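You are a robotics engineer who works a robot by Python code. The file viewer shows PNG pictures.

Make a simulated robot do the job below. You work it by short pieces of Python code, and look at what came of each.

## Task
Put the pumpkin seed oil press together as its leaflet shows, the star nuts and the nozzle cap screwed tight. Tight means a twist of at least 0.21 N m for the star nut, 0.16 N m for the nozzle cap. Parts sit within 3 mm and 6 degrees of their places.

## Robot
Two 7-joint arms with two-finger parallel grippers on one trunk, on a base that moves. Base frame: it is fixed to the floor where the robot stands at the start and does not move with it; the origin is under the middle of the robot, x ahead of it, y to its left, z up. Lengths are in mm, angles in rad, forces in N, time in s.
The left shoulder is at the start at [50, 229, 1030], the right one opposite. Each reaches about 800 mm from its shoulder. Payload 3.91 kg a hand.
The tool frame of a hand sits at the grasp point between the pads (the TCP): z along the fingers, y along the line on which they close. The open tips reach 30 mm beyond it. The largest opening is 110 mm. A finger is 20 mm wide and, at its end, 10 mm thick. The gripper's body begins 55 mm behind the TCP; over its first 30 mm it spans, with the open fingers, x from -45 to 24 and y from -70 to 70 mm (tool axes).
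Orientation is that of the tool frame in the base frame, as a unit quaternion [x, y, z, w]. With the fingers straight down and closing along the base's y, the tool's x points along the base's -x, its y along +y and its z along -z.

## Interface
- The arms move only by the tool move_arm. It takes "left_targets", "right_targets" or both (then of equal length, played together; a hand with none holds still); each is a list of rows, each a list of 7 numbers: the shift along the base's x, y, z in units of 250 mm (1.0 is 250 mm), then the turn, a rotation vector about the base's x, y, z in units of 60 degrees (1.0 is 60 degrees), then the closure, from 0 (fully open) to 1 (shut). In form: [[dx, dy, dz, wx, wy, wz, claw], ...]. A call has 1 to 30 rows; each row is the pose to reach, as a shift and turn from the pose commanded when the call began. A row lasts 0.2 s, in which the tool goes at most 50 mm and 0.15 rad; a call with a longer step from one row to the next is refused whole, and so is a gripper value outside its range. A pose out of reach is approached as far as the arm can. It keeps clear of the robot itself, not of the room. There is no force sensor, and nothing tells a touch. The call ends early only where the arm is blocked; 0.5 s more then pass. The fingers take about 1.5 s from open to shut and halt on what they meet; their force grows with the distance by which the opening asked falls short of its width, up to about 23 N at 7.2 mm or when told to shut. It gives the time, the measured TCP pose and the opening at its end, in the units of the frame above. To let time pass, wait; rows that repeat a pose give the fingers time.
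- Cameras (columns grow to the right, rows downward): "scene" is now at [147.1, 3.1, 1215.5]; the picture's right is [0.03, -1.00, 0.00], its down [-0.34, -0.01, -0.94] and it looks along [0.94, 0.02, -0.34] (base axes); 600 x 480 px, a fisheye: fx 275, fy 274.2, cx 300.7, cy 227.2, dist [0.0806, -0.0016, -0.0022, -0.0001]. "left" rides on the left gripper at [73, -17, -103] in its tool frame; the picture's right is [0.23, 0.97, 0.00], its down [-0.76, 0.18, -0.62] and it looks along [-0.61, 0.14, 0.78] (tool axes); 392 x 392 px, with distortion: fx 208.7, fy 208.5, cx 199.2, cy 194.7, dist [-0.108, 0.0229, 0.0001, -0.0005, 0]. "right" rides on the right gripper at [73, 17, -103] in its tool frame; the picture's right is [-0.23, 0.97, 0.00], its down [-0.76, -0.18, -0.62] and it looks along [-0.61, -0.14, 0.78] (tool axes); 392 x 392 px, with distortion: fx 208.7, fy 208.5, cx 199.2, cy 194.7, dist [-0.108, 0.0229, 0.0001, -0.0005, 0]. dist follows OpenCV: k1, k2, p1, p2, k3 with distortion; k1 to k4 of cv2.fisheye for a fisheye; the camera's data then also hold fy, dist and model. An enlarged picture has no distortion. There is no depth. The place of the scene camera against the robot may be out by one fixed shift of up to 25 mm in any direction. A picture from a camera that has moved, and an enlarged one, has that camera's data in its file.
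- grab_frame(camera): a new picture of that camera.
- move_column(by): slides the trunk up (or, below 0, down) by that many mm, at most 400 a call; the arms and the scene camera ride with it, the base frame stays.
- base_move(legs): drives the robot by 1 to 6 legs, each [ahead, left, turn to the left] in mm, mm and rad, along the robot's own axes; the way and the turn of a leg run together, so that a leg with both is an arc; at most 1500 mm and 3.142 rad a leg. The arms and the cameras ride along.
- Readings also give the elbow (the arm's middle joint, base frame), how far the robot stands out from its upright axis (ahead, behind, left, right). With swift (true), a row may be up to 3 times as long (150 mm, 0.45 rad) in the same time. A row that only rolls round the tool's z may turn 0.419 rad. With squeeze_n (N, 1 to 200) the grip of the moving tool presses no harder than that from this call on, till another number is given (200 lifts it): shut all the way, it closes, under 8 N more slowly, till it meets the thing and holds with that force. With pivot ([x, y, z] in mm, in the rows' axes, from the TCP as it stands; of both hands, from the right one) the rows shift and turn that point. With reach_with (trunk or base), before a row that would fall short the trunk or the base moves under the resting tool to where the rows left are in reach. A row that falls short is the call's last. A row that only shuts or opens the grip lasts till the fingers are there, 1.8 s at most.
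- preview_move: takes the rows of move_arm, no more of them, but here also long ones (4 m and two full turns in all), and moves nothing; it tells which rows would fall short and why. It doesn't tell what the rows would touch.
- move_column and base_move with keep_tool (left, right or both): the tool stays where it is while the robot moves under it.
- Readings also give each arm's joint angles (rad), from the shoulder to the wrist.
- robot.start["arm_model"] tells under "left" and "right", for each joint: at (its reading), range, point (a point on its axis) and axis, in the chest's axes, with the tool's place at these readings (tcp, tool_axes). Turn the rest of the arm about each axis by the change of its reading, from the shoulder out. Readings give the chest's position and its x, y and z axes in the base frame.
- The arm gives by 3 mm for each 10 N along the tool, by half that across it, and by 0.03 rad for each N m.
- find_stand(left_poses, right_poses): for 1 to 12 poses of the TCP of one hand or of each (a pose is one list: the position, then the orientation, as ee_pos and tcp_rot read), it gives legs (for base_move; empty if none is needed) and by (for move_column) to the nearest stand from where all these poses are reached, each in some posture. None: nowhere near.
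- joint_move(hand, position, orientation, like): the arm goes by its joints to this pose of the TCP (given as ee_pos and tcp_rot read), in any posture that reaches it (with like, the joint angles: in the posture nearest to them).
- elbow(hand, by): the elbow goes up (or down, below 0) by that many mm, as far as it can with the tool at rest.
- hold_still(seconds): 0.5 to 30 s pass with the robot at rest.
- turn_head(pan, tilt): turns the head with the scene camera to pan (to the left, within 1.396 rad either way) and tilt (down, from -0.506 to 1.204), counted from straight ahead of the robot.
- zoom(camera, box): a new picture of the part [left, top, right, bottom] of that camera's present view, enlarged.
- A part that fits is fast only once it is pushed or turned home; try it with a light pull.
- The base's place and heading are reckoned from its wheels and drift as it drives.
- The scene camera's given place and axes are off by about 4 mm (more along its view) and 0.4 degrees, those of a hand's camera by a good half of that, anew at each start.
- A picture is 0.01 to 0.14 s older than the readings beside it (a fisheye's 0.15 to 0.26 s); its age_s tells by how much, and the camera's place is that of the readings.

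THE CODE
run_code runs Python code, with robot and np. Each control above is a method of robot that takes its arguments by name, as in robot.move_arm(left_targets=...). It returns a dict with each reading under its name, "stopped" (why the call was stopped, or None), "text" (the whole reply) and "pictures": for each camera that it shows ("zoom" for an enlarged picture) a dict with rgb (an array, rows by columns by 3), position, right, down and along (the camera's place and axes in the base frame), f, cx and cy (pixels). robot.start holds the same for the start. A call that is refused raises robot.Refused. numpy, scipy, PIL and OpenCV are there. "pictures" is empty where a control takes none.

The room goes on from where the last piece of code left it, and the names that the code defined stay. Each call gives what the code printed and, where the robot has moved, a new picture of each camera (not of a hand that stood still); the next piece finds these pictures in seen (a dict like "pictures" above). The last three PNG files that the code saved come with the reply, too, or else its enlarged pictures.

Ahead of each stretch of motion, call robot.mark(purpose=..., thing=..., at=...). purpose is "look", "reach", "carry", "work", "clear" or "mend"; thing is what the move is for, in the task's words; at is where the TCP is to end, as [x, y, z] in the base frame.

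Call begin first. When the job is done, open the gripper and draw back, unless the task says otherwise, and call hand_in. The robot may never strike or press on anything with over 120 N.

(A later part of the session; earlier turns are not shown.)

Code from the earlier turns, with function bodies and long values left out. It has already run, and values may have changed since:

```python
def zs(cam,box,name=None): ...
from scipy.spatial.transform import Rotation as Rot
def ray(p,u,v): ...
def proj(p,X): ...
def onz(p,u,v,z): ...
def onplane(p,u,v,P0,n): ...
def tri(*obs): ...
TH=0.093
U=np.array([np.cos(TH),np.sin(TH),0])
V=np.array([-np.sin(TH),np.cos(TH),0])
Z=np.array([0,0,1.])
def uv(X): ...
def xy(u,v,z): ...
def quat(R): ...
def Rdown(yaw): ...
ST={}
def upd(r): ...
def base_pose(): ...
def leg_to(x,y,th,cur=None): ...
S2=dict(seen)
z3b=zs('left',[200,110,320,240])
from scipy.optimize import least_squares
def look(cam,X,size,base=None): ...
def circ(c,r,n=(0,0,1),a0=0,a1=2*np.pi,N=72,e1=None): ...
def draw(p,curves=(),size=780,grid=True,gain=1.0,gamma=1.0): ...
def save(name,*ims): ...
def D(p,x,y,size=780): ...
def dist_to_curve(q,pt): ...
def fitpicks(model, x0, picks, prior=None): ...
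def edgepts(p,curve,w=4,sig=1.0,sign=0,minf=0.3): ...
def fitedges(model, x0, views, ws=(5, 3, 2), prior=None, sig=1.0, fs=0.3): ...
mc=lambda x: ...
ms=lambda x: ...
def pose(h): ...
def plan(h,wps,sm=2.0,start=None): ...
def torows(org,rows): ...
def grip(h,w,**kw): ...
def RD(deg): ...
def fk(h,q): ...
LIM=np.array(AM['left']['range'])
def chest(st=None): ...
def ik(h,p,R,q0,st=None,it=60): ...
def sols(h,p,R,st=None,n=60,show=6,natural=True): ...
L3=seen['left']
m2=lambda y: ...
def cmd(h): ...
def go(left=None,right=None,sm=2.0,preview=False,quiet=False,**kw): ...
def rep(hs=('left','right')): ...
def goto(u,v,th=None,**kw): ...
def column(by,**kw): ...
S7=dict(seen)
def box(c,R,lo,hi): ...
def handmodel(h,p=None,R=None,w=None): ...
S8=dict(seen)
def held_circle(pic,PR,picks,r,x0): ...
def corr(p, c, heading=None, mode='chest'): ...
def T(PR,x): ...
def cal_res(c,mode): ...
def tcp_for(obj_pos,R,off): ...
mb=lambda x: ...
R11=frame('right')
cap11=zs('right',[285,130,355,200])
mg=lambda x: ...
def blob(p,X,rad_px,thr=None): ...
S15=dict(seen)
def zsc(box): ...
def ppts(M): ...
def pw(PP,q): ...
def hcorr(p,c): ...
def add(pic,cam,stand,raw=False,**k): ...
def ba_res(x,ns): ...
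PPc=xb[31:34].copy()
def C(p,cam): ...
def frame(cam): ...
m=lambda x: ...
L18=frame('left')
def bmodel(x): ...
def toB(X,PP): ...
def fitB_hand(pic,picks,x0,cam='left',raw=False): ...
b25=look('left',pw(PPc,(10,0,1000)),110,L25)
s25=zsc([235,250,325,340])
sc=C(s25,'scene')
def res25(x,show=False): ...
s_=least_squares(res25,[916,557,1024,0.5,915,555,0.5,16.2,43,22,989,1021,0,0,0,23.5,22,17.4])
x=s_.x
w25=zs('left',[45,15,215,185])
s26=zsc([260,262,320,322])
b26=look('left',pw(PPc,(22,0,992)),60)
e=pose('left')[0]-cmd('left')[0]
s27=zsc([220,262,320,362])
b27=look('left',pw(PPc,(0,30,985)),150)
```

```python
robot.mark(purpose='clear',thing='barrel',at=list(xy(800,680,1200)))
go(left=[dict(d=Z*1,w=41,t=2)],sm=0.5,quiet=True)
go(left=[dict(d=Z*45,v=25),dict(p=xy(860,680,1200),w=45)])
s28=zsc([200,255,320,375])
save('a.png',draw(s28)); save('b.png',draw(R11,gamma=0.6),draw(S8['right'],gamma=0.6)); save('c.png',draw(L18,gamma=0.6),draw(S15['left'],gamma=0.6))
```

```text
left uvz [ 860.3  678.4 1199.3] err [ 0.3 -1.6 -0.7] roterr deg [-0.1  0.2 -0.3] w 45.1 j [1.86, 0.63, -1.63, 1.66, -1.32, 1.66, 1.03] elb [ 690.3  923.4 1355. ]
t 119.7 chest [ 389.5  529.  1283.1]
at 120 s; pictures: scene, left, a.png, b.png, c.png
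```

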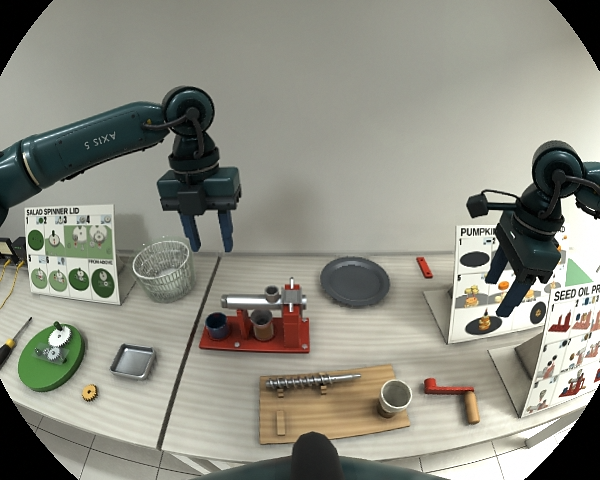

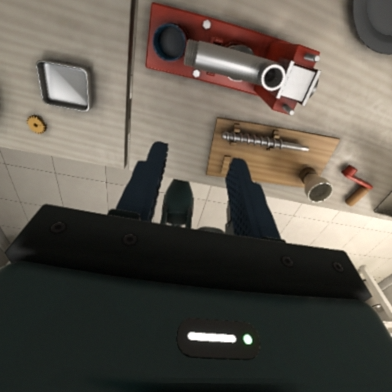

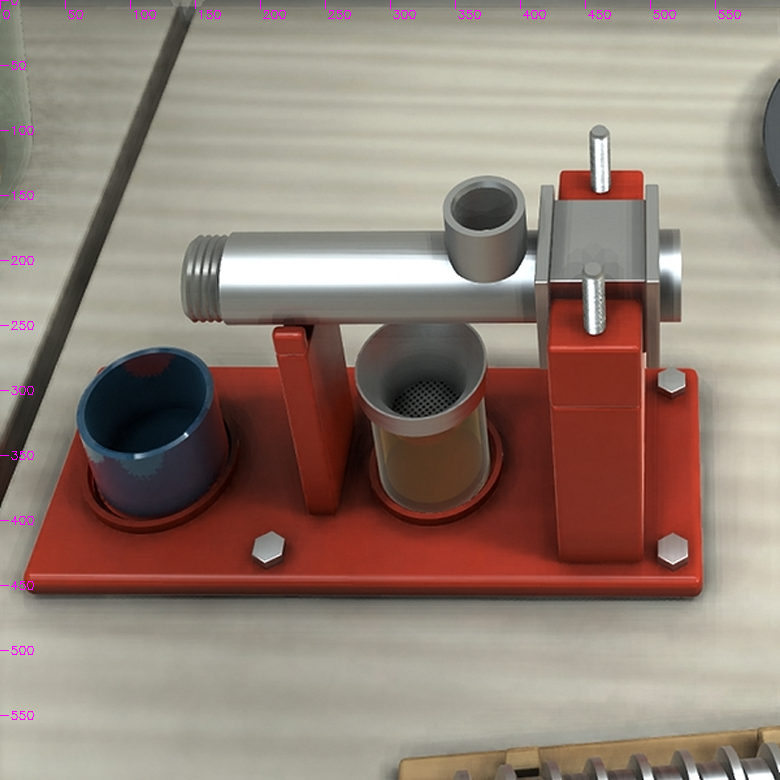

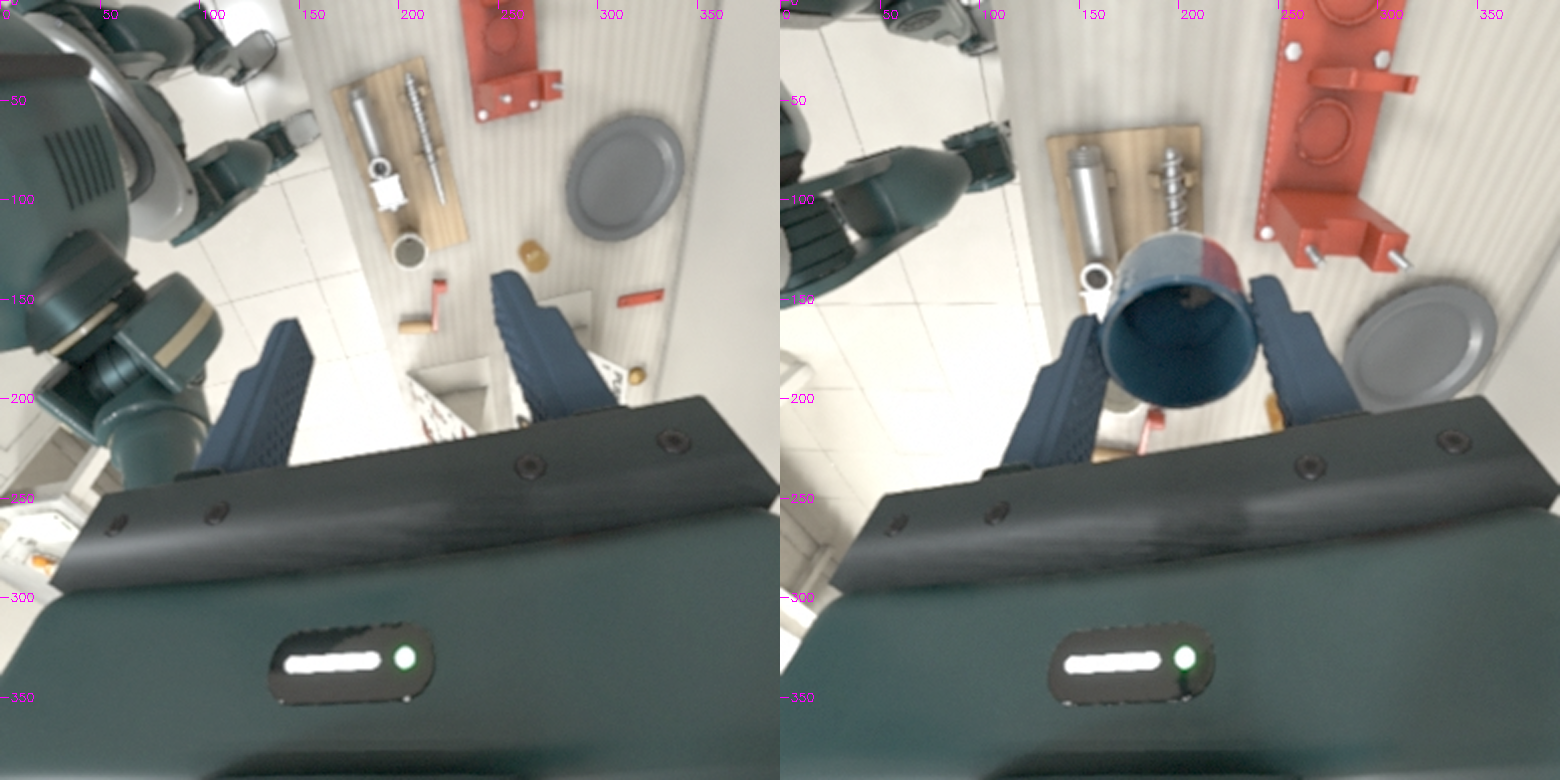

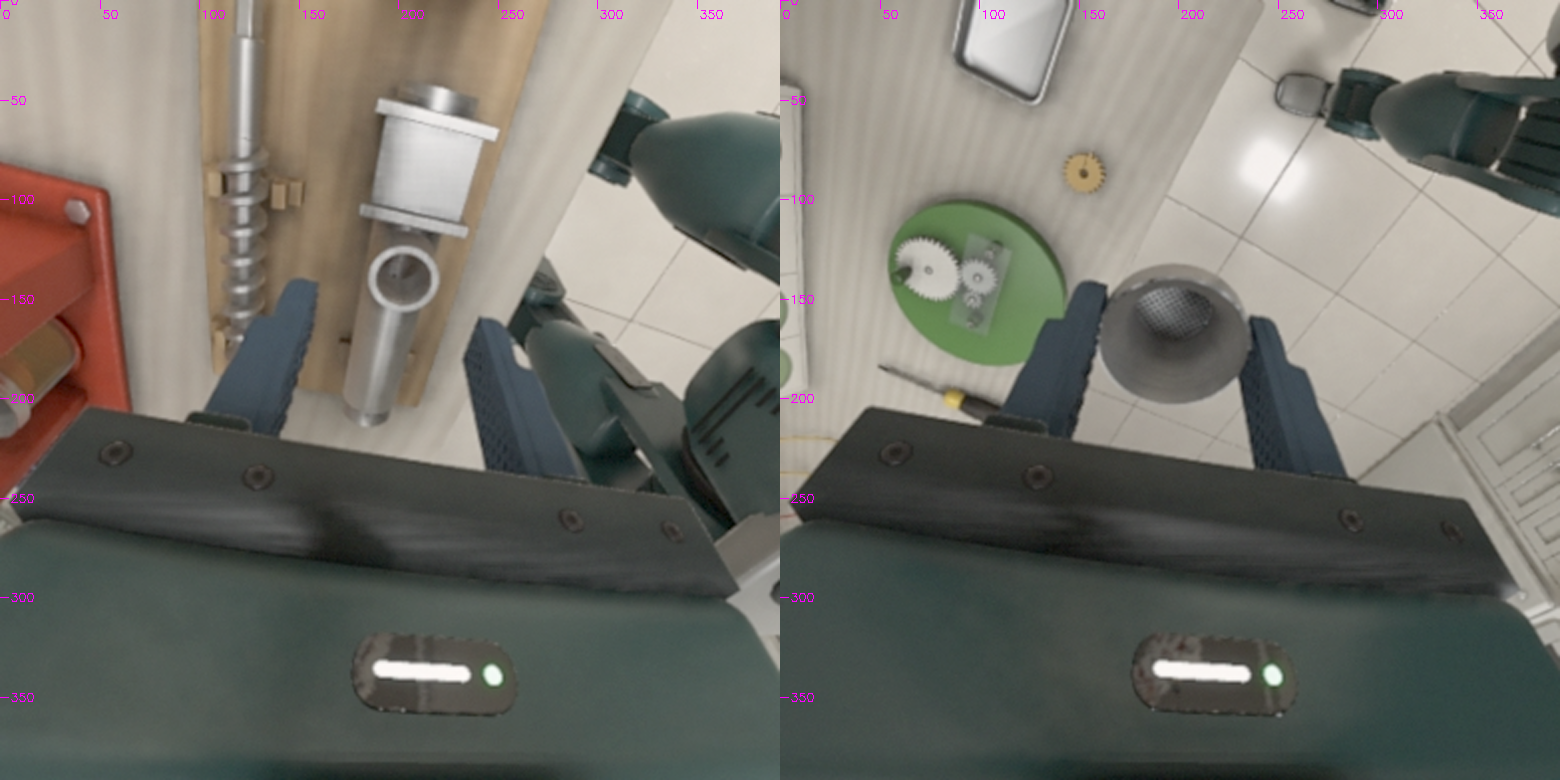

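```python
def armpts(h,q=None,st=None):
    c,Rc=chest(st); pp,RR,pts,axs=fk(h,ST[h+'_joint angles'] if q is None else q); return c+pts@Rc.T,axs@Rc.T,c+Rc@pp,Rc@RR
def outline(p,A,Bp,r):
    d=Bp-A; n=np.cross(d,A-p['position']); n/=np.linalg.norm(n); return [np.linspace(A,Bp,12)+n*r,np.linspace(A,Bp,12)-n*r]
def ball(p,A,r): return circ(A,r,n=A-p['position'])
fa=C(zsc([0,50,260,310]),'scene'); pts,axs,_,_=armpts('left')
cv=outline(fa,pts[3],pts[5],35)+[ball(fa,pts[5],35),ball(fa,pts[6],35),ball(fa,pts[3],50)]
lf=zsc([405,215,600,425]); lfc=C(lf,'scene')
save('a.png',draw(fa,cv),draw(lfc))
# thigh: centre ray and edges in the S15 left view, cut with the robot's frontal plane
l=S15['left']
for q in[(1440,72),(1440,115),(1430,165),(1500,72),(1500,200),(1555,215),(1350,70),(1350,138)]:
    X=onplane(*D(l,*q),xy(389.4,529,0),U); print(q,uv(X)-[389.4,529,0])
print('right table leg foot',uv(onz(S2['right'],229,28,0)))
```

```text
(1440, 72) [  0.  210.1 726.2]
(1440, 115) [ -0.  258.  793.2]
(1430, 165) [ -0.  309.  844.3]
(1500, 72) [ -0.  209.9 838.6]
(1500, 200) [ -0.  313.9 969.8]
(1555, 215) [  -0.   308.7 1027. ]
(1350, 70) [ -0.  206.2 406.7]
(1350, 138) [ -0.  312.7 603.2]
right table leg foot [ 653.7 -647.4    0. ]
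at 120 s; pictures: a.png
```

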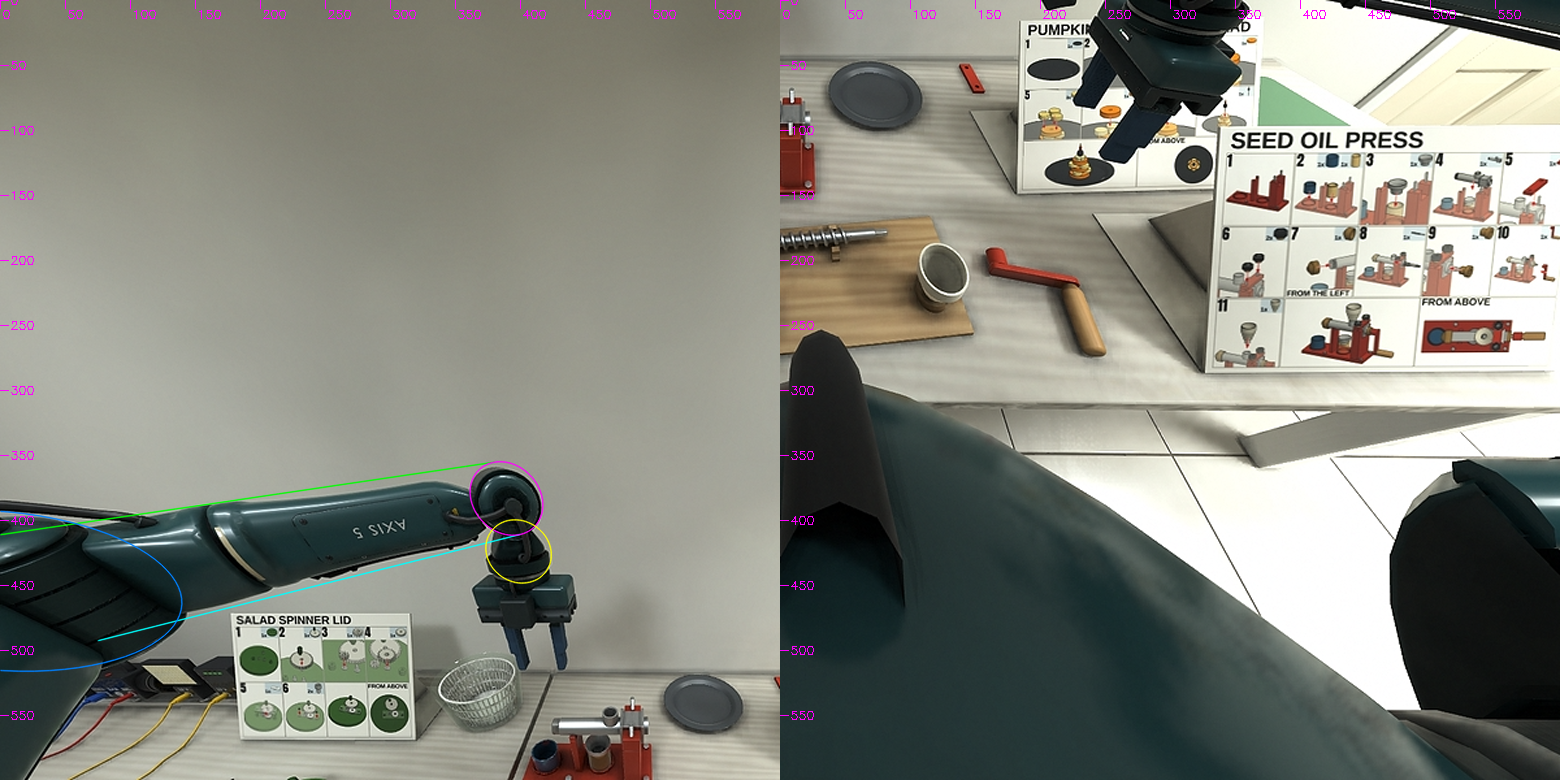

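```python
def rob(X,st): # st=(u,v,deg)
    return toB(X,st)
st0=(348.9,651.1,14.9); st1=(389.4,529,0); stR=(339,-576,0)
print('R11 feet toe',rob(onz(*D(R11,275,40),10),st0),rob(onz(*D(R11,318,122),10),st0))
print('S15 toe',rob(onz(*D(S15['left'],1276,93),10),st1),'L3 toe',rob(onz(L3,246,41,10),stR),'S7R toe',rob(onz(S7['right'],143,68,10),stR),'S7L toe',rob(onz(S7['left'],254,47,10),stR))
# bring views into the robot frame and triangulate the left knee front and right knee front
def inrob(p,st):
    q=dict(p); Rz=Rot.from_euler('z',-(TH+np.radians(st[2]))).as_matrix(); q['position']=Rz@(p['position']-xy(st[0],st[1],0))
    for k in('right','down','along'): q[k]=Rz@p[k]
    return q
views=[inrob(R11,st0),inrob(S8['right'],st0),inrob(L18,st1),inrob(S15['left'],st1),inrob(S7['right'],stR),inrob(L3,stR)]
for v_ in views: print(v_['position'])
def legm(x,y): 
    return [circ(np.array([x,s*y,z]),70) for s in(1,-1) for z in(500,700,850,1000)]
save('a.png',draw(views[0],legm(0,200),gamma=.6),draw(views[1],legm(0,200),gamma=.6)); save('b.png',draw(views[2],legm(0,200),gamma=.6),draw(views[3],legm(0,200),gamma=.6)); save('c.png',draw(views[4],legm(0,200),gamma=.6),draw(views[5],legm(0,200),gamma=.6))
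```

```text
R11 feet toe [ 99.8 121.1  10. ] [  87.2 -140.1   10. ]
S15 toe [ 19.5 275.   10. ] L3 toe [102.3 122.1  10. ] S7R toe [  90.4 -156.    10. ] S7L toe [ 76.1 135.   10. ]
[ 379.9 -144.7 1612.3]
[ 412.7  -97.1 1303.1]
[ 336.8 -104.8 1087.1]
[ 270.8  376.6 1311. ]
[ 417.5  -91.6 1303.2]
[ 293.    83.1 1068.5]
at 120 s; pictures: a.png, b.png, c.png
```

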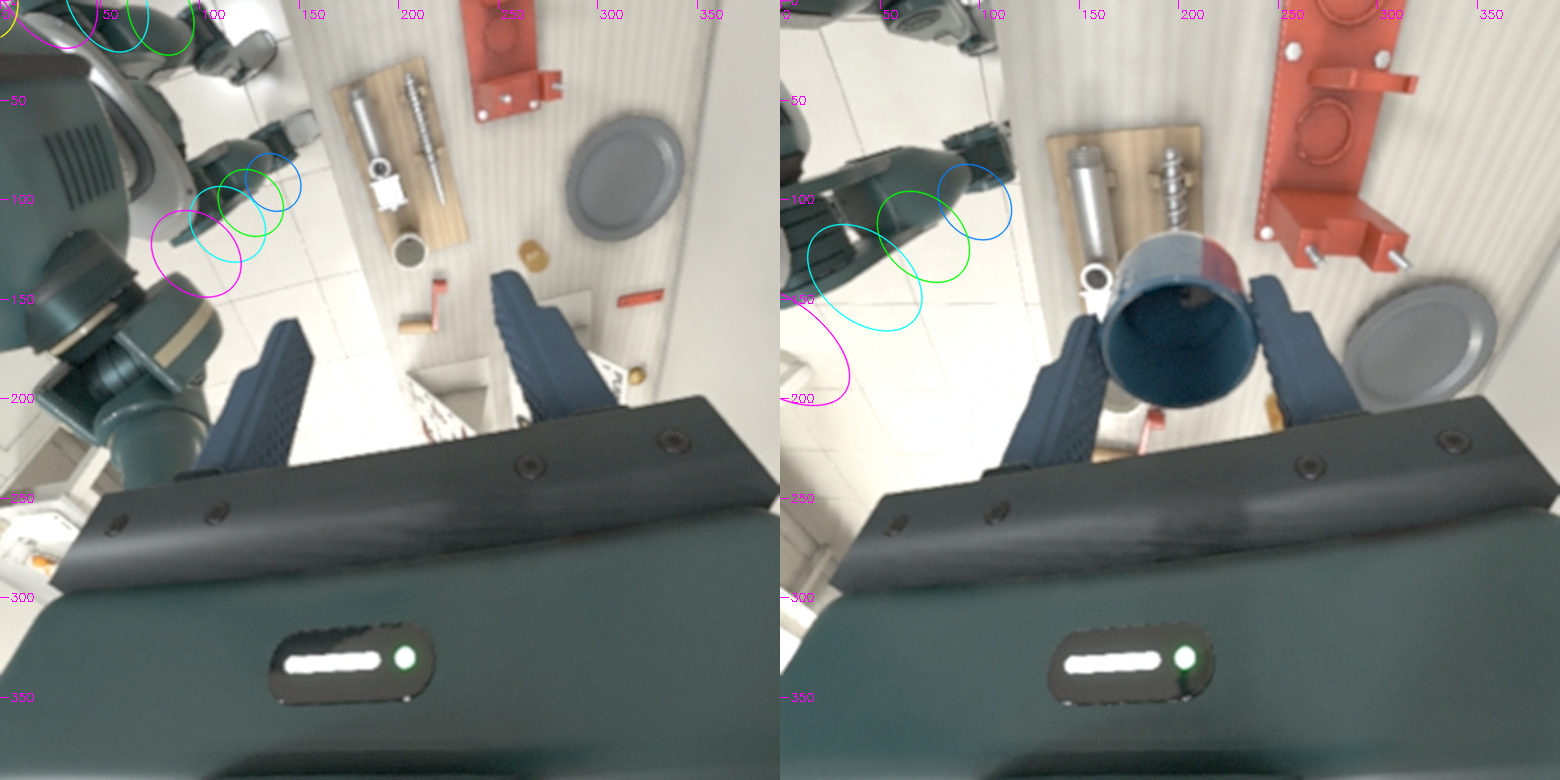

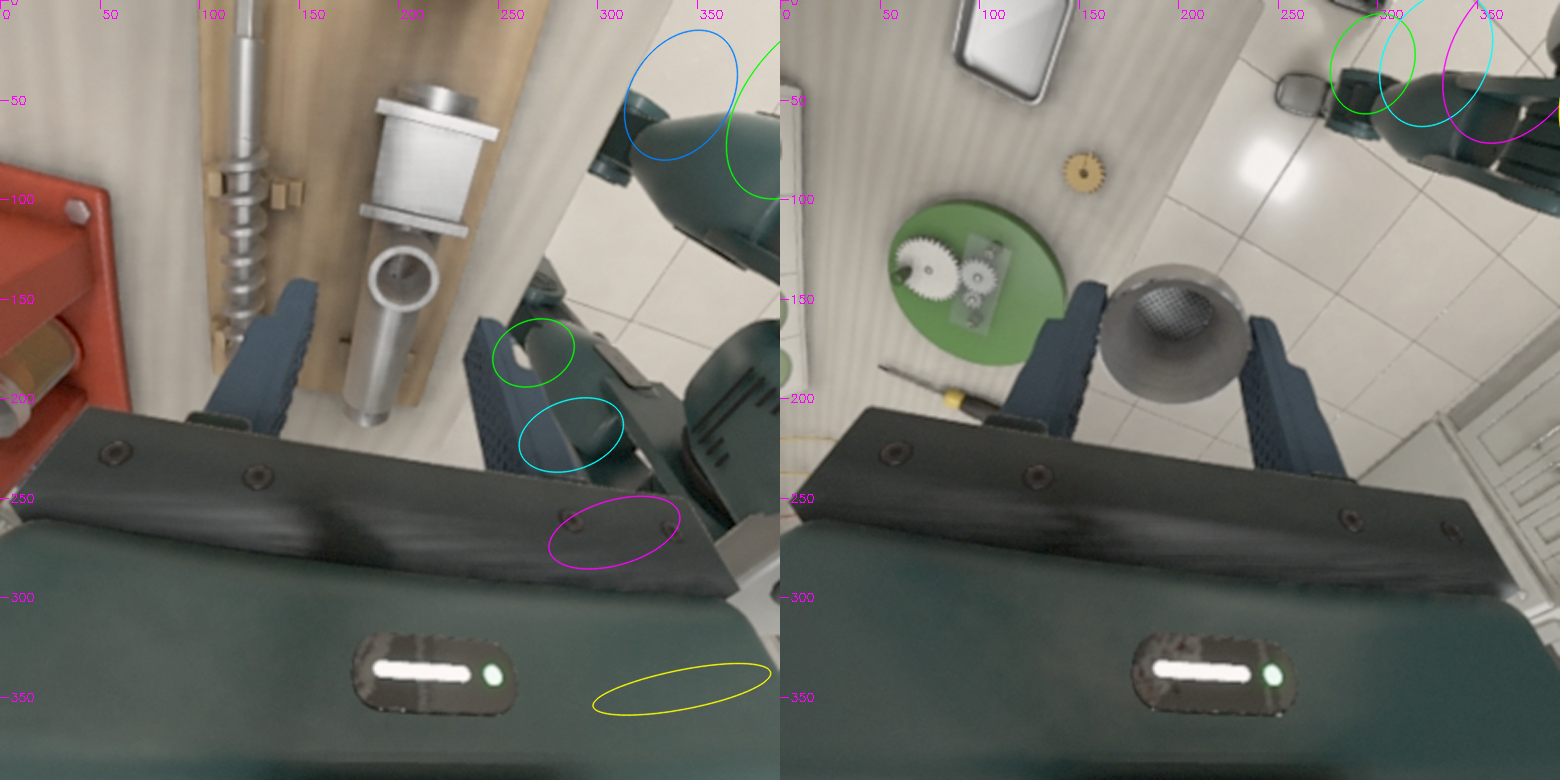

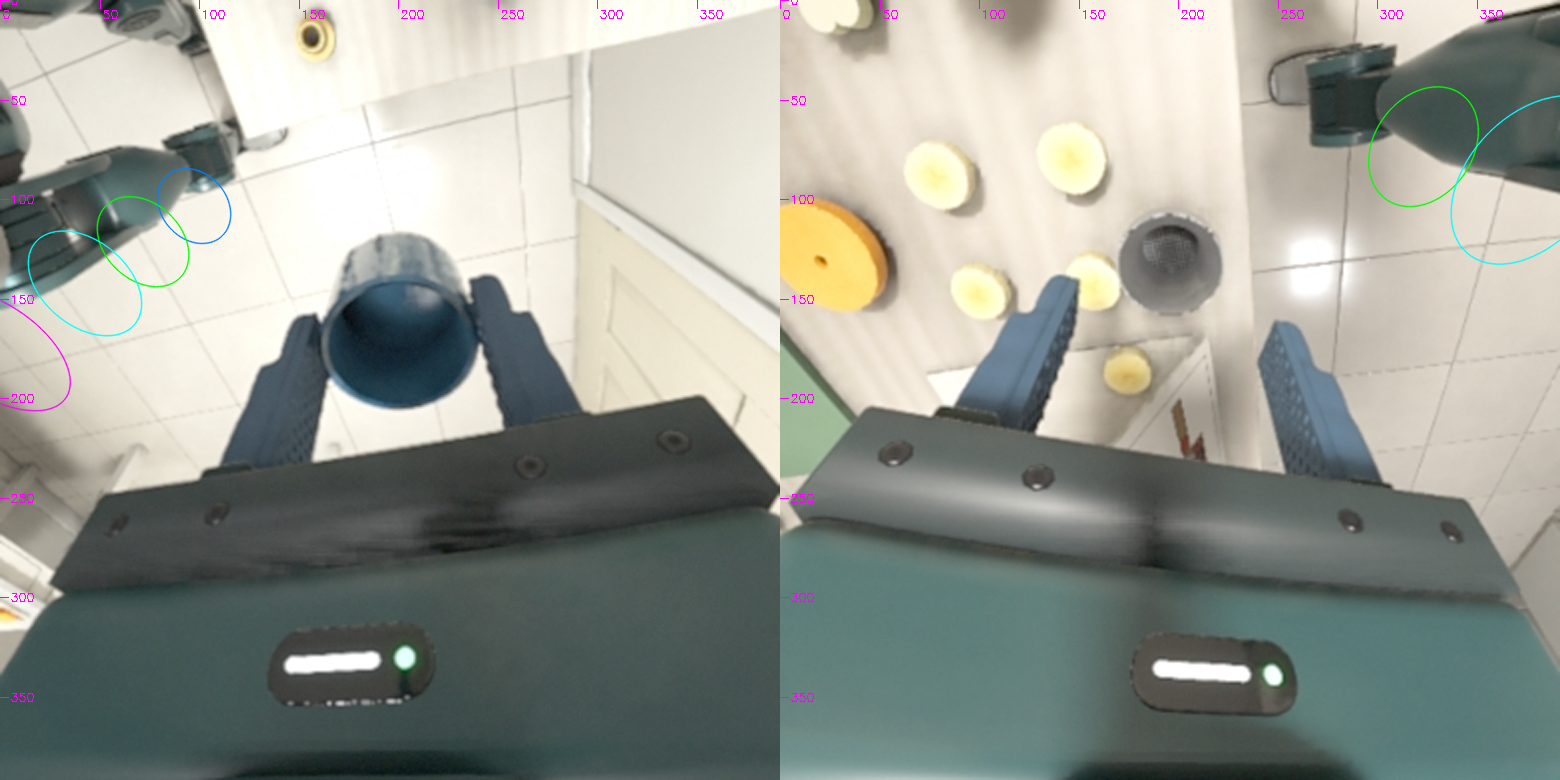

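```python
def shifted(p,d): q=dict(p); q['position']=np.array(p['position'])+d; return q
c11=shifted(cap11,xy(-0.4,3,0))
print('leaf2 TL',uv(tri(D(lfc,1020,20),D(c11,1105,611))[0]),tri(D(lfc,1020,20),D(c11,1105,611))[1],'BL',uv(onz(*D(lfc,1017,193),852)),'leaf1 BL',uv(onz(*D(lfc,1205,372),852)))
BL2=onz(*D(lfc,1017,193),852); BL1=onz(*D(lfc,1205,372),852)
print('TL2 on plane',uv(onplane(*D(lfc,1020,20),BL2,V)),'TL1',uv(onplane(*D(lfc,1218,125),BL1,V)))
print('plate',[uv(onz(*D(lfc,*q),858)) for q in[(960,64),(973,63),(970,90),(985,89)]], 'wall',uv(onz(*D(lfc,930,57),850)),'edge',uv(onz(*D(lfc,1050,403),850)),uv(onz(*D(lfc,1400,404),850)))
print('nut2 by left cam',uv(onz(z3b,157,293,868)),'leaf2 foot corner',uv(onz(z3b,146,248,852)),'wall',uv(onz(z3b,100,330,850)))
def seg_pts(A,B,n=12): return np.linspace(A,B,n)
def dleaf(P,u0,v0,v1,du=150,dz=270):
    # distance of points (uvz) to a leaning board
    e=np.array([du,0,dz])/np.hypot(du,dz); L=np.hypot(du,dz); d=P-[u0,0,850]
    t=np.clip(d@e,0,L); vv=np.clip(P[:,1],v0,v1); Q=np.array([u0,0,850])+np.outer(t,e); Q[:,1]=vv
    return np.linalg.norm(P-Q,axis=1)-3
UVm=np.stack([U,V,Z],1)
def clearance(h,q,st,w=45,detail=False):
    pts,axs,tcp,R=armpts(h,q,st); cy=17 if h=='right' else -17
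    parts={'upper':(seg_pts(pts[1],pts[3]),55),'fore':(seg_pts(pts[3],pts[5],20),np.linspace(45,33,20).clip(33,45)-np.sin(np.linspace(0,np.pi,20))*4),'wrist':(seg_pts(pts[5],tcp-R[:,2]*100,5),36),
      'body':(np.array([tcp+R@np.array([x,y,z]) for x in(-24,24) for y in(-58,0,58) for z in(-55,-100)]+[tcp+R@np.array([-45,y,z]) for y in(-20,20) for z in(-65,-105)]),2),'cam':(np.array([tcp+R@np.array([82,cy,-115])]),25)}
    out={}
    for k,(P,r) in parts.items():
        P=P@UVm; d=np.minimum.reduce([dleaf(P,872,-250,170),dleaf(P,633,-362,58),1238-P[:,0],np.where(P[:,0]>600,P[:,2]-850,999)]); out[k]=float((d-r).min())
    return out if detail else min(out.values())
def best(h,p,R,st,n=25):
    k=sols(h,p,R,st,n=n,show=0); 
    o=[(round(clearance(h,q,st)),round(m,2),np.round(q,2).tolist(),e) for m,q,e in k]
    return sorted(o,key=lambda t:-t[0])
def lean(R,axis,deg): return Rot.from_rotvec(np.array(axis)*np.radians(deg)).as_matrix()@R
for zc in(1285,):
  for vs in(180,260,330):
    for b in(0,10,20):
        st=(425,vs-127,-45,zc); o=best('left',xy(1164,132,882)+0,lean(RD(0),V,-b) if False else lean(RD(180),V,-b),st,12)
        print('plate shoulder v',vs,'lean',b,o[:1])
```

```text
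leaf2 TL [1016.5  176.6 1118.7] [1.2, 1.2] BL [873.  162.7 852. ] leaf1 BL [646.7  48.3 852. ]
TL2 on plane [1034.4  162.7 1107.9] TL1 [ 802.4   48.3 1111.1]
plate [array([1215.8,  140. ,  858. ]), array([1220.2,  105.2,  858. ]), array([1121.8,  150.6,  858. ]), array([1125.6,  114.3,  858. ])] wall [1253.4  203.8  850. ] edge [618.9 249.7 850. ] [ 622.6 -152.7  850. ]
nut2 by left cam [1106.2 -213.   868. ] leaf2 foot corner [1055.3 -243.9  852. ] wall [1199.7 -252.2  850. ]
plate shoulder v 180 lean 0 [(-33, np.float64(0.7), [0.84, 0.95, -0.95, 0.73, -1.84, 1.27, 0.47], array([ 901.2,  245.1, 1165.1]))]
plate shoulder v 180 lean 10 [(-12, np.float64(0.9), [1.12, 1.12, -1.66, 1.0, -1.59, 0.91, 0.72], array([ 910.4,  273.7, 1217. ]))]
plate shoulder v 180 lean 20 [(-10, np.float64(0.71), [0.54, 1.11, -0.8, 1.18, -2.15, 1.0, 0.86], array([ 877.5,  307.9, 1163.1]))]
plate shoulder v 260 lean 0 [(-33, np.float64(0.55), [1.27, 0.25, 1.95, 0.59, 1.48, 1.16, -0.09], array([ 887.1,  127.8, 1190.1]))]
plate shoulder v 260 lean 10 [(-12, np.float64(0.66), [0.75, 0.83, -0.72, 0.9, -2.2, 1.25, 0.7], array([ 890.7,  300.9, 1134.3]))]
plate shoulder v 260 lean 20 [(-1, np.float64(0.56), [0.67, 0.91, -0.8, 1.09, -2.3, 1.11, 0.91], array([ 885.8,  330.1, 1136.5]))]
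plate shoulder v 330 lean 0 []
plate shoulder v 330 lean 10 [(-12, np.float64(0.67), [0.97, 0.69, -1.03, 0.7, -2.09, 1.18, 0.76], array([ 902.7,  309. , 1152.9]))]
plate shoulder v 330 lean 20 [(3, np.float64(0.67), [0.94, 0.79, -1.16, 0.94, -2.2, 1.07, 1.01], array([ 904.2,  340.9, 1155.1]))]
at 120 s; pictures: none, as the robot has not moved
```

```python
WALL=1230
def env(P):
    return np.minimum.reduce([dleaf(P,872,-250,172,152,268),dleaf(P,638,-362,58,155,268),WALL-P[:,0],np.where(P[:,0]>600,P[:,2]-850,999)])
FR=np.linspace(45,33,20)-np.sin(np.linspace(0,np.pi,20))*6
def handpts(h,tcp,R):
    cy=17 if h=='right' else -17
    P=[tcp+R@np.array([x,y,z]) for x in(-24,24) for y in(-58,0,58) for z in(-55,-100)]+[tcp+R@np.array([-45,y,z]) for y in(-20,20) for z in(-65,-105)]+[tcp+R@np.array([82,cy,-115])]+[tcp-R[:,2]*z for z in(110,150,190)]
    return np.array(P),np.array([1]*16+[24]+[37]*3)
def stance(h,vs,hd,zc=1285,gap=22):
    s=1 if h=='left' else -1; t=np.radians(hd); c=617-gap-75-135*abs(np.sin(t))
    sh=np.array([50*np.cos(t)-s*229*np.sin(t),50*np.sin(t)+s*229*np.cos(t)])
    return (c,vs-sh[1],hd,zc),np.array([c+sh[0],vs,zc])
def geo(h,tcp,R,S):
    HP,hr=handpts(h,tcp,R); ch=(env(HP@UVm)-hr).min(); Wp=uv(tcp-R[:,2]*190); d=Wp-S; L=np.linalg.norm(d)
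    if L>604: return None
    a=(310.6**2-300.7**2+L*L)/(2*L); r=np.sqrt(310.6**2-a*a); e=d/L; up=Z-e*e[2]; up/=np.linalg.norm(up); sd=np.cross(up,e)*(1 if h=='left' else -1); out=[]
    for ph in range(0,181,15):
        E=S+e*a+r*(np.cos(np.radians(ph))*up+np.sin(np.radians(ph))*sd)
        out.append((min((env(np.linspace(E,Wp,20))-FR).min(),(env(np.linspace(S,E,12))-55).min()),ph,E))
    return ch,L,out
def search(h,grasp,yaws,leans,vss,hd):
    res=[]
    for yw in yaws:
      for (b,g) in leans:
        R=lean(lean(RD(yw),V,-b),U,g); tcp=grasp-R[:,2]*24
        for vs in vss:
            st,S=stance(h,vs,hd); o=geo(h,tcp,R,S)
            if o is None: continue
            bst=max(o[2],key=lambda t:t[0]); res.append((round(min(o[0],bst[0])),round(o[0]),round(o[1]),yw,b,g,vs,bst[1],bst[2].round(),[round(t[0]) for t in o[2][:9]]))
    res.sort(key=lambda t:-t[0]); 
    for r_ in res[:6]: print(r_)
print('check lean', uv(lean(RD(0),V,-20)[:,2]),uv(lean(RD(0),U,20)[:,2]))
print('plate'); search('left',xy(1160,130,858),[0,180],[(b,0) for b in(0,5,10,15,20,25,30,35)],range(100,460,40),-45)
print('cap'); search('left',xy(1177,-78,860),[0,45,90,-45,-90],[(b,g) for b in(-5,0,5,10) for g in(0,)],range(-400,200,40),-45)
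print('nut'); search('left',xy(1108,-213,860),[45,90,135,-90],[(0,0),(-5,0),(-10,0)],range(-640,100,40),-45)
print('nut R'); search('right',xy(1108,-213,860),[45,90,135,-90],[(0,0),(-5,0),(-10,0)],range(-640,100,40),45)
```

```text
check lean [ 0.3 -0.  -0.9] [ 0.   0.3 -0.9]
plate
(19, 24, 579, 0, 0, 0, 140, 0, array([ 932.,  134., 1268.]), [19, 17, 13, 6, -3, -13, -22, -25, -30])
(18, 24, 580, 0, 0, 0, 100, 0, array([ 931.,  117., 1267.]), [18, 16, 12, 4, -5, -16, -27, -29, -31])
(17, 24, 581, 0, 0, 0, 180, 0, array([ 930.,  151., 1265.]), [17, 16, 13, 6, -1, -9, -15, -17, -21])
(17, 32, 563, 0, 5, 0, 100, 0, array([ 932.,  118., 1287.]), [17, 15, 10, 2, -8, -20, -27, -28, -33])
(17, 32, 562, 0, 5, 0, 140, 0, array([ 932.,  134., 1287.]), [17, 16, 11, 4, -6, -15, -20, -20, -26])
(16, 32, 564, 0, 5, 0, 180, 0, array([ 931.,  150., 1285.]), [16, 16, 12, 5, -3, -9, -12, -12, -17])
cap
(16, 23, 562, 0, 10, 0, -120, 0, array([ 931.,  -95., 1287.]), [16, 14, 9, 1, -10, -22, -30, -29, -31])
(16, 23, 561, 0, 10, 0, -80, 0, array([ 932.,  -79., 1288.]), [16, 15, 11, 3, -7, -19, -30, -32, -34])
(16, 23, 562, 0, 10, 0, -40, 0, array([ 932.,  -63., 1287.]), [16, 15, 11, 4, -5, -19, -33, -36, -34])
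(15, 15, 583, 0, 5, 0, -160, 0, array([ 928., -113., 1263.]), [16, 14, 9, 1, -8, -19, -30, -33, -31])
(15, 15, 578, 0, 5, 0, -120, 0, array([ 931.,  -96., 1269.]), [19, 17, 12, 4, -5, -17, -28, -31, -29])
(15, 15, 577, 0, 5, 0, -80, 0, array([ 932.,  -79., 1271.]), [20, 18, 14, 6, -3, -14, -25, -29, -31])
nut
(17, 42, 566, 45, -10, 0, -240, 0, array([ 932., -224., 1283.]), [17, 15, 10, 2, -7, -20, -32, -34, -35])
(17, 42, 566, 45, -10, 0, -200, 0, array([ 932., -208., 1283.]), [17, 16, 12, 4, -6, -19, -33, -34, -33])
(17, 42, 566, 90, -10, 0, -240, 0, array([ 932., -224., 1283.]), [17, 15, 10, 2, -7, -20, -32, -34, -35])
(17, 42, 566, 90, -10, 0, -200, 0, array([ 932., -208., 1283.]), [17, 16, 12, 4, -6, -19, -33, -34, -33])
(17, 42, 566, -90, -10, 0, -240, 0, array([ 932., -224., 1283.]), [17, 15, 10, 2, -7, -20, -32, -34, -35])
(17, 42, 566, -90, -10, 0, -200, 0, array([ 932., -208., 1283.]), [17, 16, 12, 4, -6, -19, -33, -34, -33])
nut R
(17, 42, 566, 45, -10, 0, -240, 0, array([ 932., -224., 1283.]), [17, 16, 12, 5, -2, -9, -12, -13, -18])
(17, 42, 566, 45, -10, 0, -200, 0, array([ 932., -208., 1283.]), [17, 16, 11, 3, -6, -15, -21, -23, -28])
(17, 42, 566, 90, -10, 0, -240, 0, array([ 932., -224., 1283.]), [17, 16, 12, 5, -2, -9, -12, -13, -18])
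(17, 42, 566, 90, -10, 0, -200, 0, array([ 932., -208., 1283.]), [17, 16, 11, 3, -6, -15, -21, -23, -28])
(17, 29, 566, 135, -10, 0, -240, 0, array([ 932., -224., 1283.]), [17, 16, 12, 5, -2, -9, -12, -13, -18])
(17, 29, 566, 135, -10, 0, -200, 0, array([ 932., -208., 1283.]), [17, 16, 11, 3, -6, -15, -21, -23, -28])
at 120 s; pictures: none, as the robot has not moved
```

```python
def search2(h,grasp,base_yaws,phis,leans,vss,hd,phr=(3,8),top=6,off=24):
    res=[]
    for by in base_yaws:
     for ph in phis:
      for b in leans:
        R=Rot.from_euler('z',-ph,degrees=True).as_matrix()@lean(RD(by),V,-b); tcp=grasp-R[:,2]*off
        for vs in vss:
            st,S=stance(h,vs,hd); o=geo(h,tcp,R,S)
            if o is None: continue
            w=min(t[0] for t in o[2][phr[0]:phr[1]]); res.append((round(min(o[0],w)),round(o[0]),round(o[1]),by,ph,b,vs,[round(t[0]) for t in o[2][:10]]))
    res.sort(key=lambda t:-t[0])
    for r_ in res[:top]: print(r_)
for ph in(0,10,20,30):
    print('plate phi',ph); search2('left',xy(1160,130,858),[0,180],[ph],range(15,55,5),range(260,620,30),-45,top=3)
print('nut from right, right arm')
for ph in(-30,-50,-70): search2('right',xy(1108,-213,860),[0,180],[ph],range(0,45,5),range(-700,-250,30),45,top=3)
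```

```text
plate phi 0
(-7, 49, 554, 0, 0, 15, 290, [-7, -5, -6, -7, -7, -4, -1, -1, -2, -8])
(-7, 3, 554, 180, 0, 15, 290, [-7, -5, -6, -7, -7, -4, -1, -1, -2, -8])
(-8, 49, 546, 0, 0, 15, 260, [-4, -3, -5, -7, -8, -6, -3, -3, -5, -11])
plate phi 10
(-3, 45, 552, 0, 10, 15, 290, [-6, -4, -4, -3, -1, 2, 5, 6, 4, 0])
(-3, 45, 561, 0, 10, 15, 320, [-9, -7, -6, -3, 0, 4, 7, 7, 6, 2])
(-3, 0, 552, 180, 10, 15, 290, [-6, -4, -4, -3, -1, 2, 5, 6, 4, 0])
plate phi 20
(6, 7, 531, 0, 20, 50, 410, [-9, -3, 2, 6, 8, 9, 9, 9, 9, 8])
(6, 7, 544, 0, 20, 50, 440, [-7, -1, 2, 6, 8, 9, 9, 9, 9, 8])
(6, 7, 559, 0, 20, 50, 470, [-4, -1, 3, 6, 7, 8, 9, 9, 9, 8])
plate phi 30
(28, 28, 493, 180, 30, 50, 260, [8, 18, 25, 29, 30, 31, 31, 31, 30, 29])
(28, 28, 497, 180, 30, 50, 290, [10, 19, 26, 30, 31, 32, 32, 32, 31, 30])
(28, 28, 502, 180, 30, 50, 320, [11, 20, 27, 30, 31, 32, 32, 32, 32, 31])
nut from right, right arm
(-1, 36, 562, 0, -30, 0, -400, [-2, -1, -1, -1, 0, 1, 2, 3, 2, -10])
(-1, 36, 553, 0, -30, 0, -370, [1, 2, 1, 0, -1, 0, 1, 2, 0, -23])
(-1, 18, 562, 180, -30, 0, -400, [-2, -1, -1, -1, 0, 1, 2, 3, 2, -10])
(41, 41, 592, 180, -50, 40, -670, [45, 45, 45, 45, 45, 45, 45, 45, 45, 45])
(41, 41, 574, 180, -50, 40, -640, [45, 45, 45, 45, 45, 45, 45, 45, 45, 45])
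(41, 41, 558, 180, -50, 40, -610, [44, 45, 45, 45, 45, 45, 45, 45, 45, 45])
(60, 60, 589, 0, -70, 30, -610, [56, 58, 61, 62, 63, 64, 64, 64, 64, 64])
(60, 60, 575, 0, -70, 30, -580, [53, 57, 60, 62, 63, 64, 64, 64, 64, 64])
(60, 60, 562, 0, -70, 30, -550, [51, 56, 59, 62, 63, 64, 64, 64, 64, 64])
at 120 s; pictures: none, as the robot has not moved
```

```python
def track(h,q,poses,st=None,W=None):
    c,Rc=chest(st); q=np.array(q,float)
    for p,R in poses:
        p=Rc.T@(p-c); R=Rc.T@R
        for _ in range(4):
            pp,RR,pts,axs=fk(h,q); e=np.r_[(p-pp)/200,Rot.from_matrix(R@RR.T).as_rotvec()]
            J=np.vstack([np.cross(axs,pp-pts).T/200,axs.T]); q=q+J.T@np.linalg.solve(J@J.T+1e-4*np.eye(6),e)
    return q
def line(p0,R0,p1,R1,n=20):
    d=Rot.from_matrix(R1@R0.T).as_rotvec(); return [(p0+(p1-p0)*t,Rot.from_rotvec(d*t).as_matrix()@R0) for t in np.linspace(0,1,n)]
print('test1',np.round(track('right',[2.89,0.48,-2.23,1.3,-0.55,2.02,-0.65],line(xy(735,535,1510),RD(-90),xy(912,311,1090),RD(-90))+line(xy(912,311,1090),RD(-90),xy(936,280,961),RD(-90)),(348.8,645.4,14.9,1285.8)),2).tolist(),'real [1.64,1.11,-2.16,1.22,-1.35,1.09,-1.26]')
print('test2',np.round(track('left',[2.08,1.09,-1.74,2.16,-1.22,1.68,-0.5],line(xy(740,774,1210),RD(90),xy(916,643,1098),RD(90))+line(xy(916,643,1098),RD(90),xy(917,625,978),RD(90)),(389,528,0,1283)),2).tolist(),'real [1.54,0.34,-1.92,1.3,-1.5,1.23,-0.62]')
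def ik_elbow(h,p,R,E,q0,st):
    c,Rc=chest(st)
    def res(q):
        pp,RR,pts,_=fk(h,q); return np.r_[(c+Rc@pp-p)/5,Rot.from_matrix(Rc@RR@R.T).as_rotvec()*40,(c+Rc@pts[3]-E)/60]
    s=least_squares(res,np.clip(q0,LIM[:,0]+1e-3,LIM[:,1]-1e-3),bounds=(LIM[:,0],LIM[:,1])); return s.x,np.abs(s.fun[:6]).max(),np.abs(s.fun[6:]).max()*60
def clr(h,q,st=None):
    pts,axs,tcp,R=armpts(h,q,st); HP,hr=handpts(h,tcp,R)
    return dict(fore=round((env(np.linspace(pts[3],pts[5],20)@UVm)-FR).min()),upper=round((env(np.linspace(pts[1],pts[3],12)@UVm)-55).min()),hand=round((env(HP@UVm)-hr).min()))
for hd in(-45,-60,-75):
  for vs in(180,220):
    st,S=stance('left',vs,hd); R=lean(RD(3),V,-3); tcp=xy(1160,130,858)-R[:,2]*24; o=geo('left',tcp,R,S)
    for k in(0,1,2):
        q,e1,e2=ik_elbow('left',tcp,R,xy(*o[2][k][2]),[1.7,1,-2.4,0.8,-0.6,0.9,-2.6],st); print(hd,vs,np.round(st[:2]),o[2][k][1],np.round(q,2).tolist(),round(e1,2),round(e2),clr('left',q,st))
```

```text
test1 [1.85, 1.0, -2.57, 1.22, -1.09, 0.95, -1.32] real [1.64,1.11,-2.16,1.22,-1.35,1.09,-1.26]
test2 [1.54, 0.35, -1.91, 1.31, -1.5, 1.23, -0.62] real [1.54,0.34,-1.92,1.3,-1.5,1.23,-0.62]
-45 180 [425.  53.] 0 [1.53, 0.92, -2.57, 0.86, -0.79, 0.8, -2.65] 0.06 60 {'fore': 11, 'upper': 117, 'hand': 27}
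-45 180 [425.  53.] 15 [1.53, 0.92, -2.57, 0.86, -0.8, 0.8, -2.65] 0.03 32 {'fore': 11, 'upper': 117, 'hand': 28}
-45 180 [425.  53.] 30 [1.53, 0.92, -2.57, 0.86, -0.8, 0.8, -2.65] 0.01 6 {'fore': 11, 'upper': 118, 'hand': 28}
-45 220 [425.  93.] 0 [1.51, 0.83, -2.57, 0.81, -0.77, 0.82, -2.6] 0.05 56 {'fore': 10, 'upper': 116, 'hand': 27}
-45 220 [425.  93.] 15 [1.51, 0.83, -2.57, 0.82, -0.77, 0.81, -2.6] 0.03 30 {'fore': 10, 'upper': 116, 'hand': 28}
-45 220 [425.  93.] 30 [1.52, 0.83, -2.57, 0.82, -0.77, 0.81, -2.6] 0.0 5 {'fore': 10, 'upper': 117, 'hand': 28}
-60 180 [403. 109.] 0 [1.54, 1.19, -2.57, 0.89, -0.81, 0.78, -2.63] 0.08 63 {'fore': 14, 'upper': 118, 'hand': 27}
-60 180 [403. 109.] 15 [1.54, 1.19, -2.57, 0.9, -0.81, 0.78, -2.63] 0.04 34 {'fore': 14, 'upper': 119, 'hand': 27}
-60 180 [403. 109.] 30 [1.54, 1.19, -2.57, 0.9, -0.82, 0.78, -2.63] 0.01 7 {'fore': 14, 'upper': 119, 'hand': 28}
-60 220 [403. 149.] 0 [1.52, 1.1, -2.57, 0.85, -0.78, 0.8, -2.58] 0.07 59 {'fore': 13, 'upper': 118, 'hand': 27}
-60 220 [403. 149.] 15 [1.52, 1.1, -2.57, 0.85, -0.78, 0.8, -2.58] 0.03 31 {'fore': 13, 'upper': 118, 'hand': 28}
-60 220 [403. 149.] 30 [1.52, 1.1, -2.57, 0.86, -0.78, 0.8, -2.58] 0.0 5 {'fore': 13, 'upper': 118, 'hand': 28}
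-75 180 [390. 169.] 0 [1.49, 1.43, -2.57, 0.87, -0.74, 0.78, -2.67] 0.1 57 {'fore': 13, 'upper': 118, 'hand': 27}
-75 180 [390. 169.] 15 [1.5, 1.43, -2.57, 0.88, -0.75, 0.78, -2.66] 0.05 29 {'fore': 13, 'upper': 118, 'hand': 27}
-75 180 [390. 169.] 30 [1.5, 1.43, -2.57, 0.88, -0.75, 0.78, -2.66] 0.0 3 {'fore': 13, 'upper': 119, 'hand': 28}
-75 220 [390. 209.] 0 [1.47, 1.34, -2.57, 0.83, -0.7, 0.79, -2.62] 0.08 52 {'fore': 12, 'upper': 117, 'hand': 27}
-75 220 [390. 209.] 15 [1.48, 1.34, -2.57, 0.83, -0.71, 0.79, -2.62] 0.03 25 {'fore': 12, 'upper': 118, 'hand': 28}
-75 220 [390. 209.] 30 [1.48, 1.34, -2.57, 0.83, -0.71, 0.79, -2.61] 0.0 0 {'fore': 12, 'upper': 118, 'hand': 28}
at 120 s; pictures: none, as the robot has not moved
```

```python
save('a.png',draw(S2['right'],gamma=0.8),draw(S7['right'],gamma=0.8)); 
w29=C(zsc([380,225,470,315]),'scene'); save('b.png',draw(w29),draw(S2['left']))
```

```text
at 120 s; pictures: a.png, b.png
```

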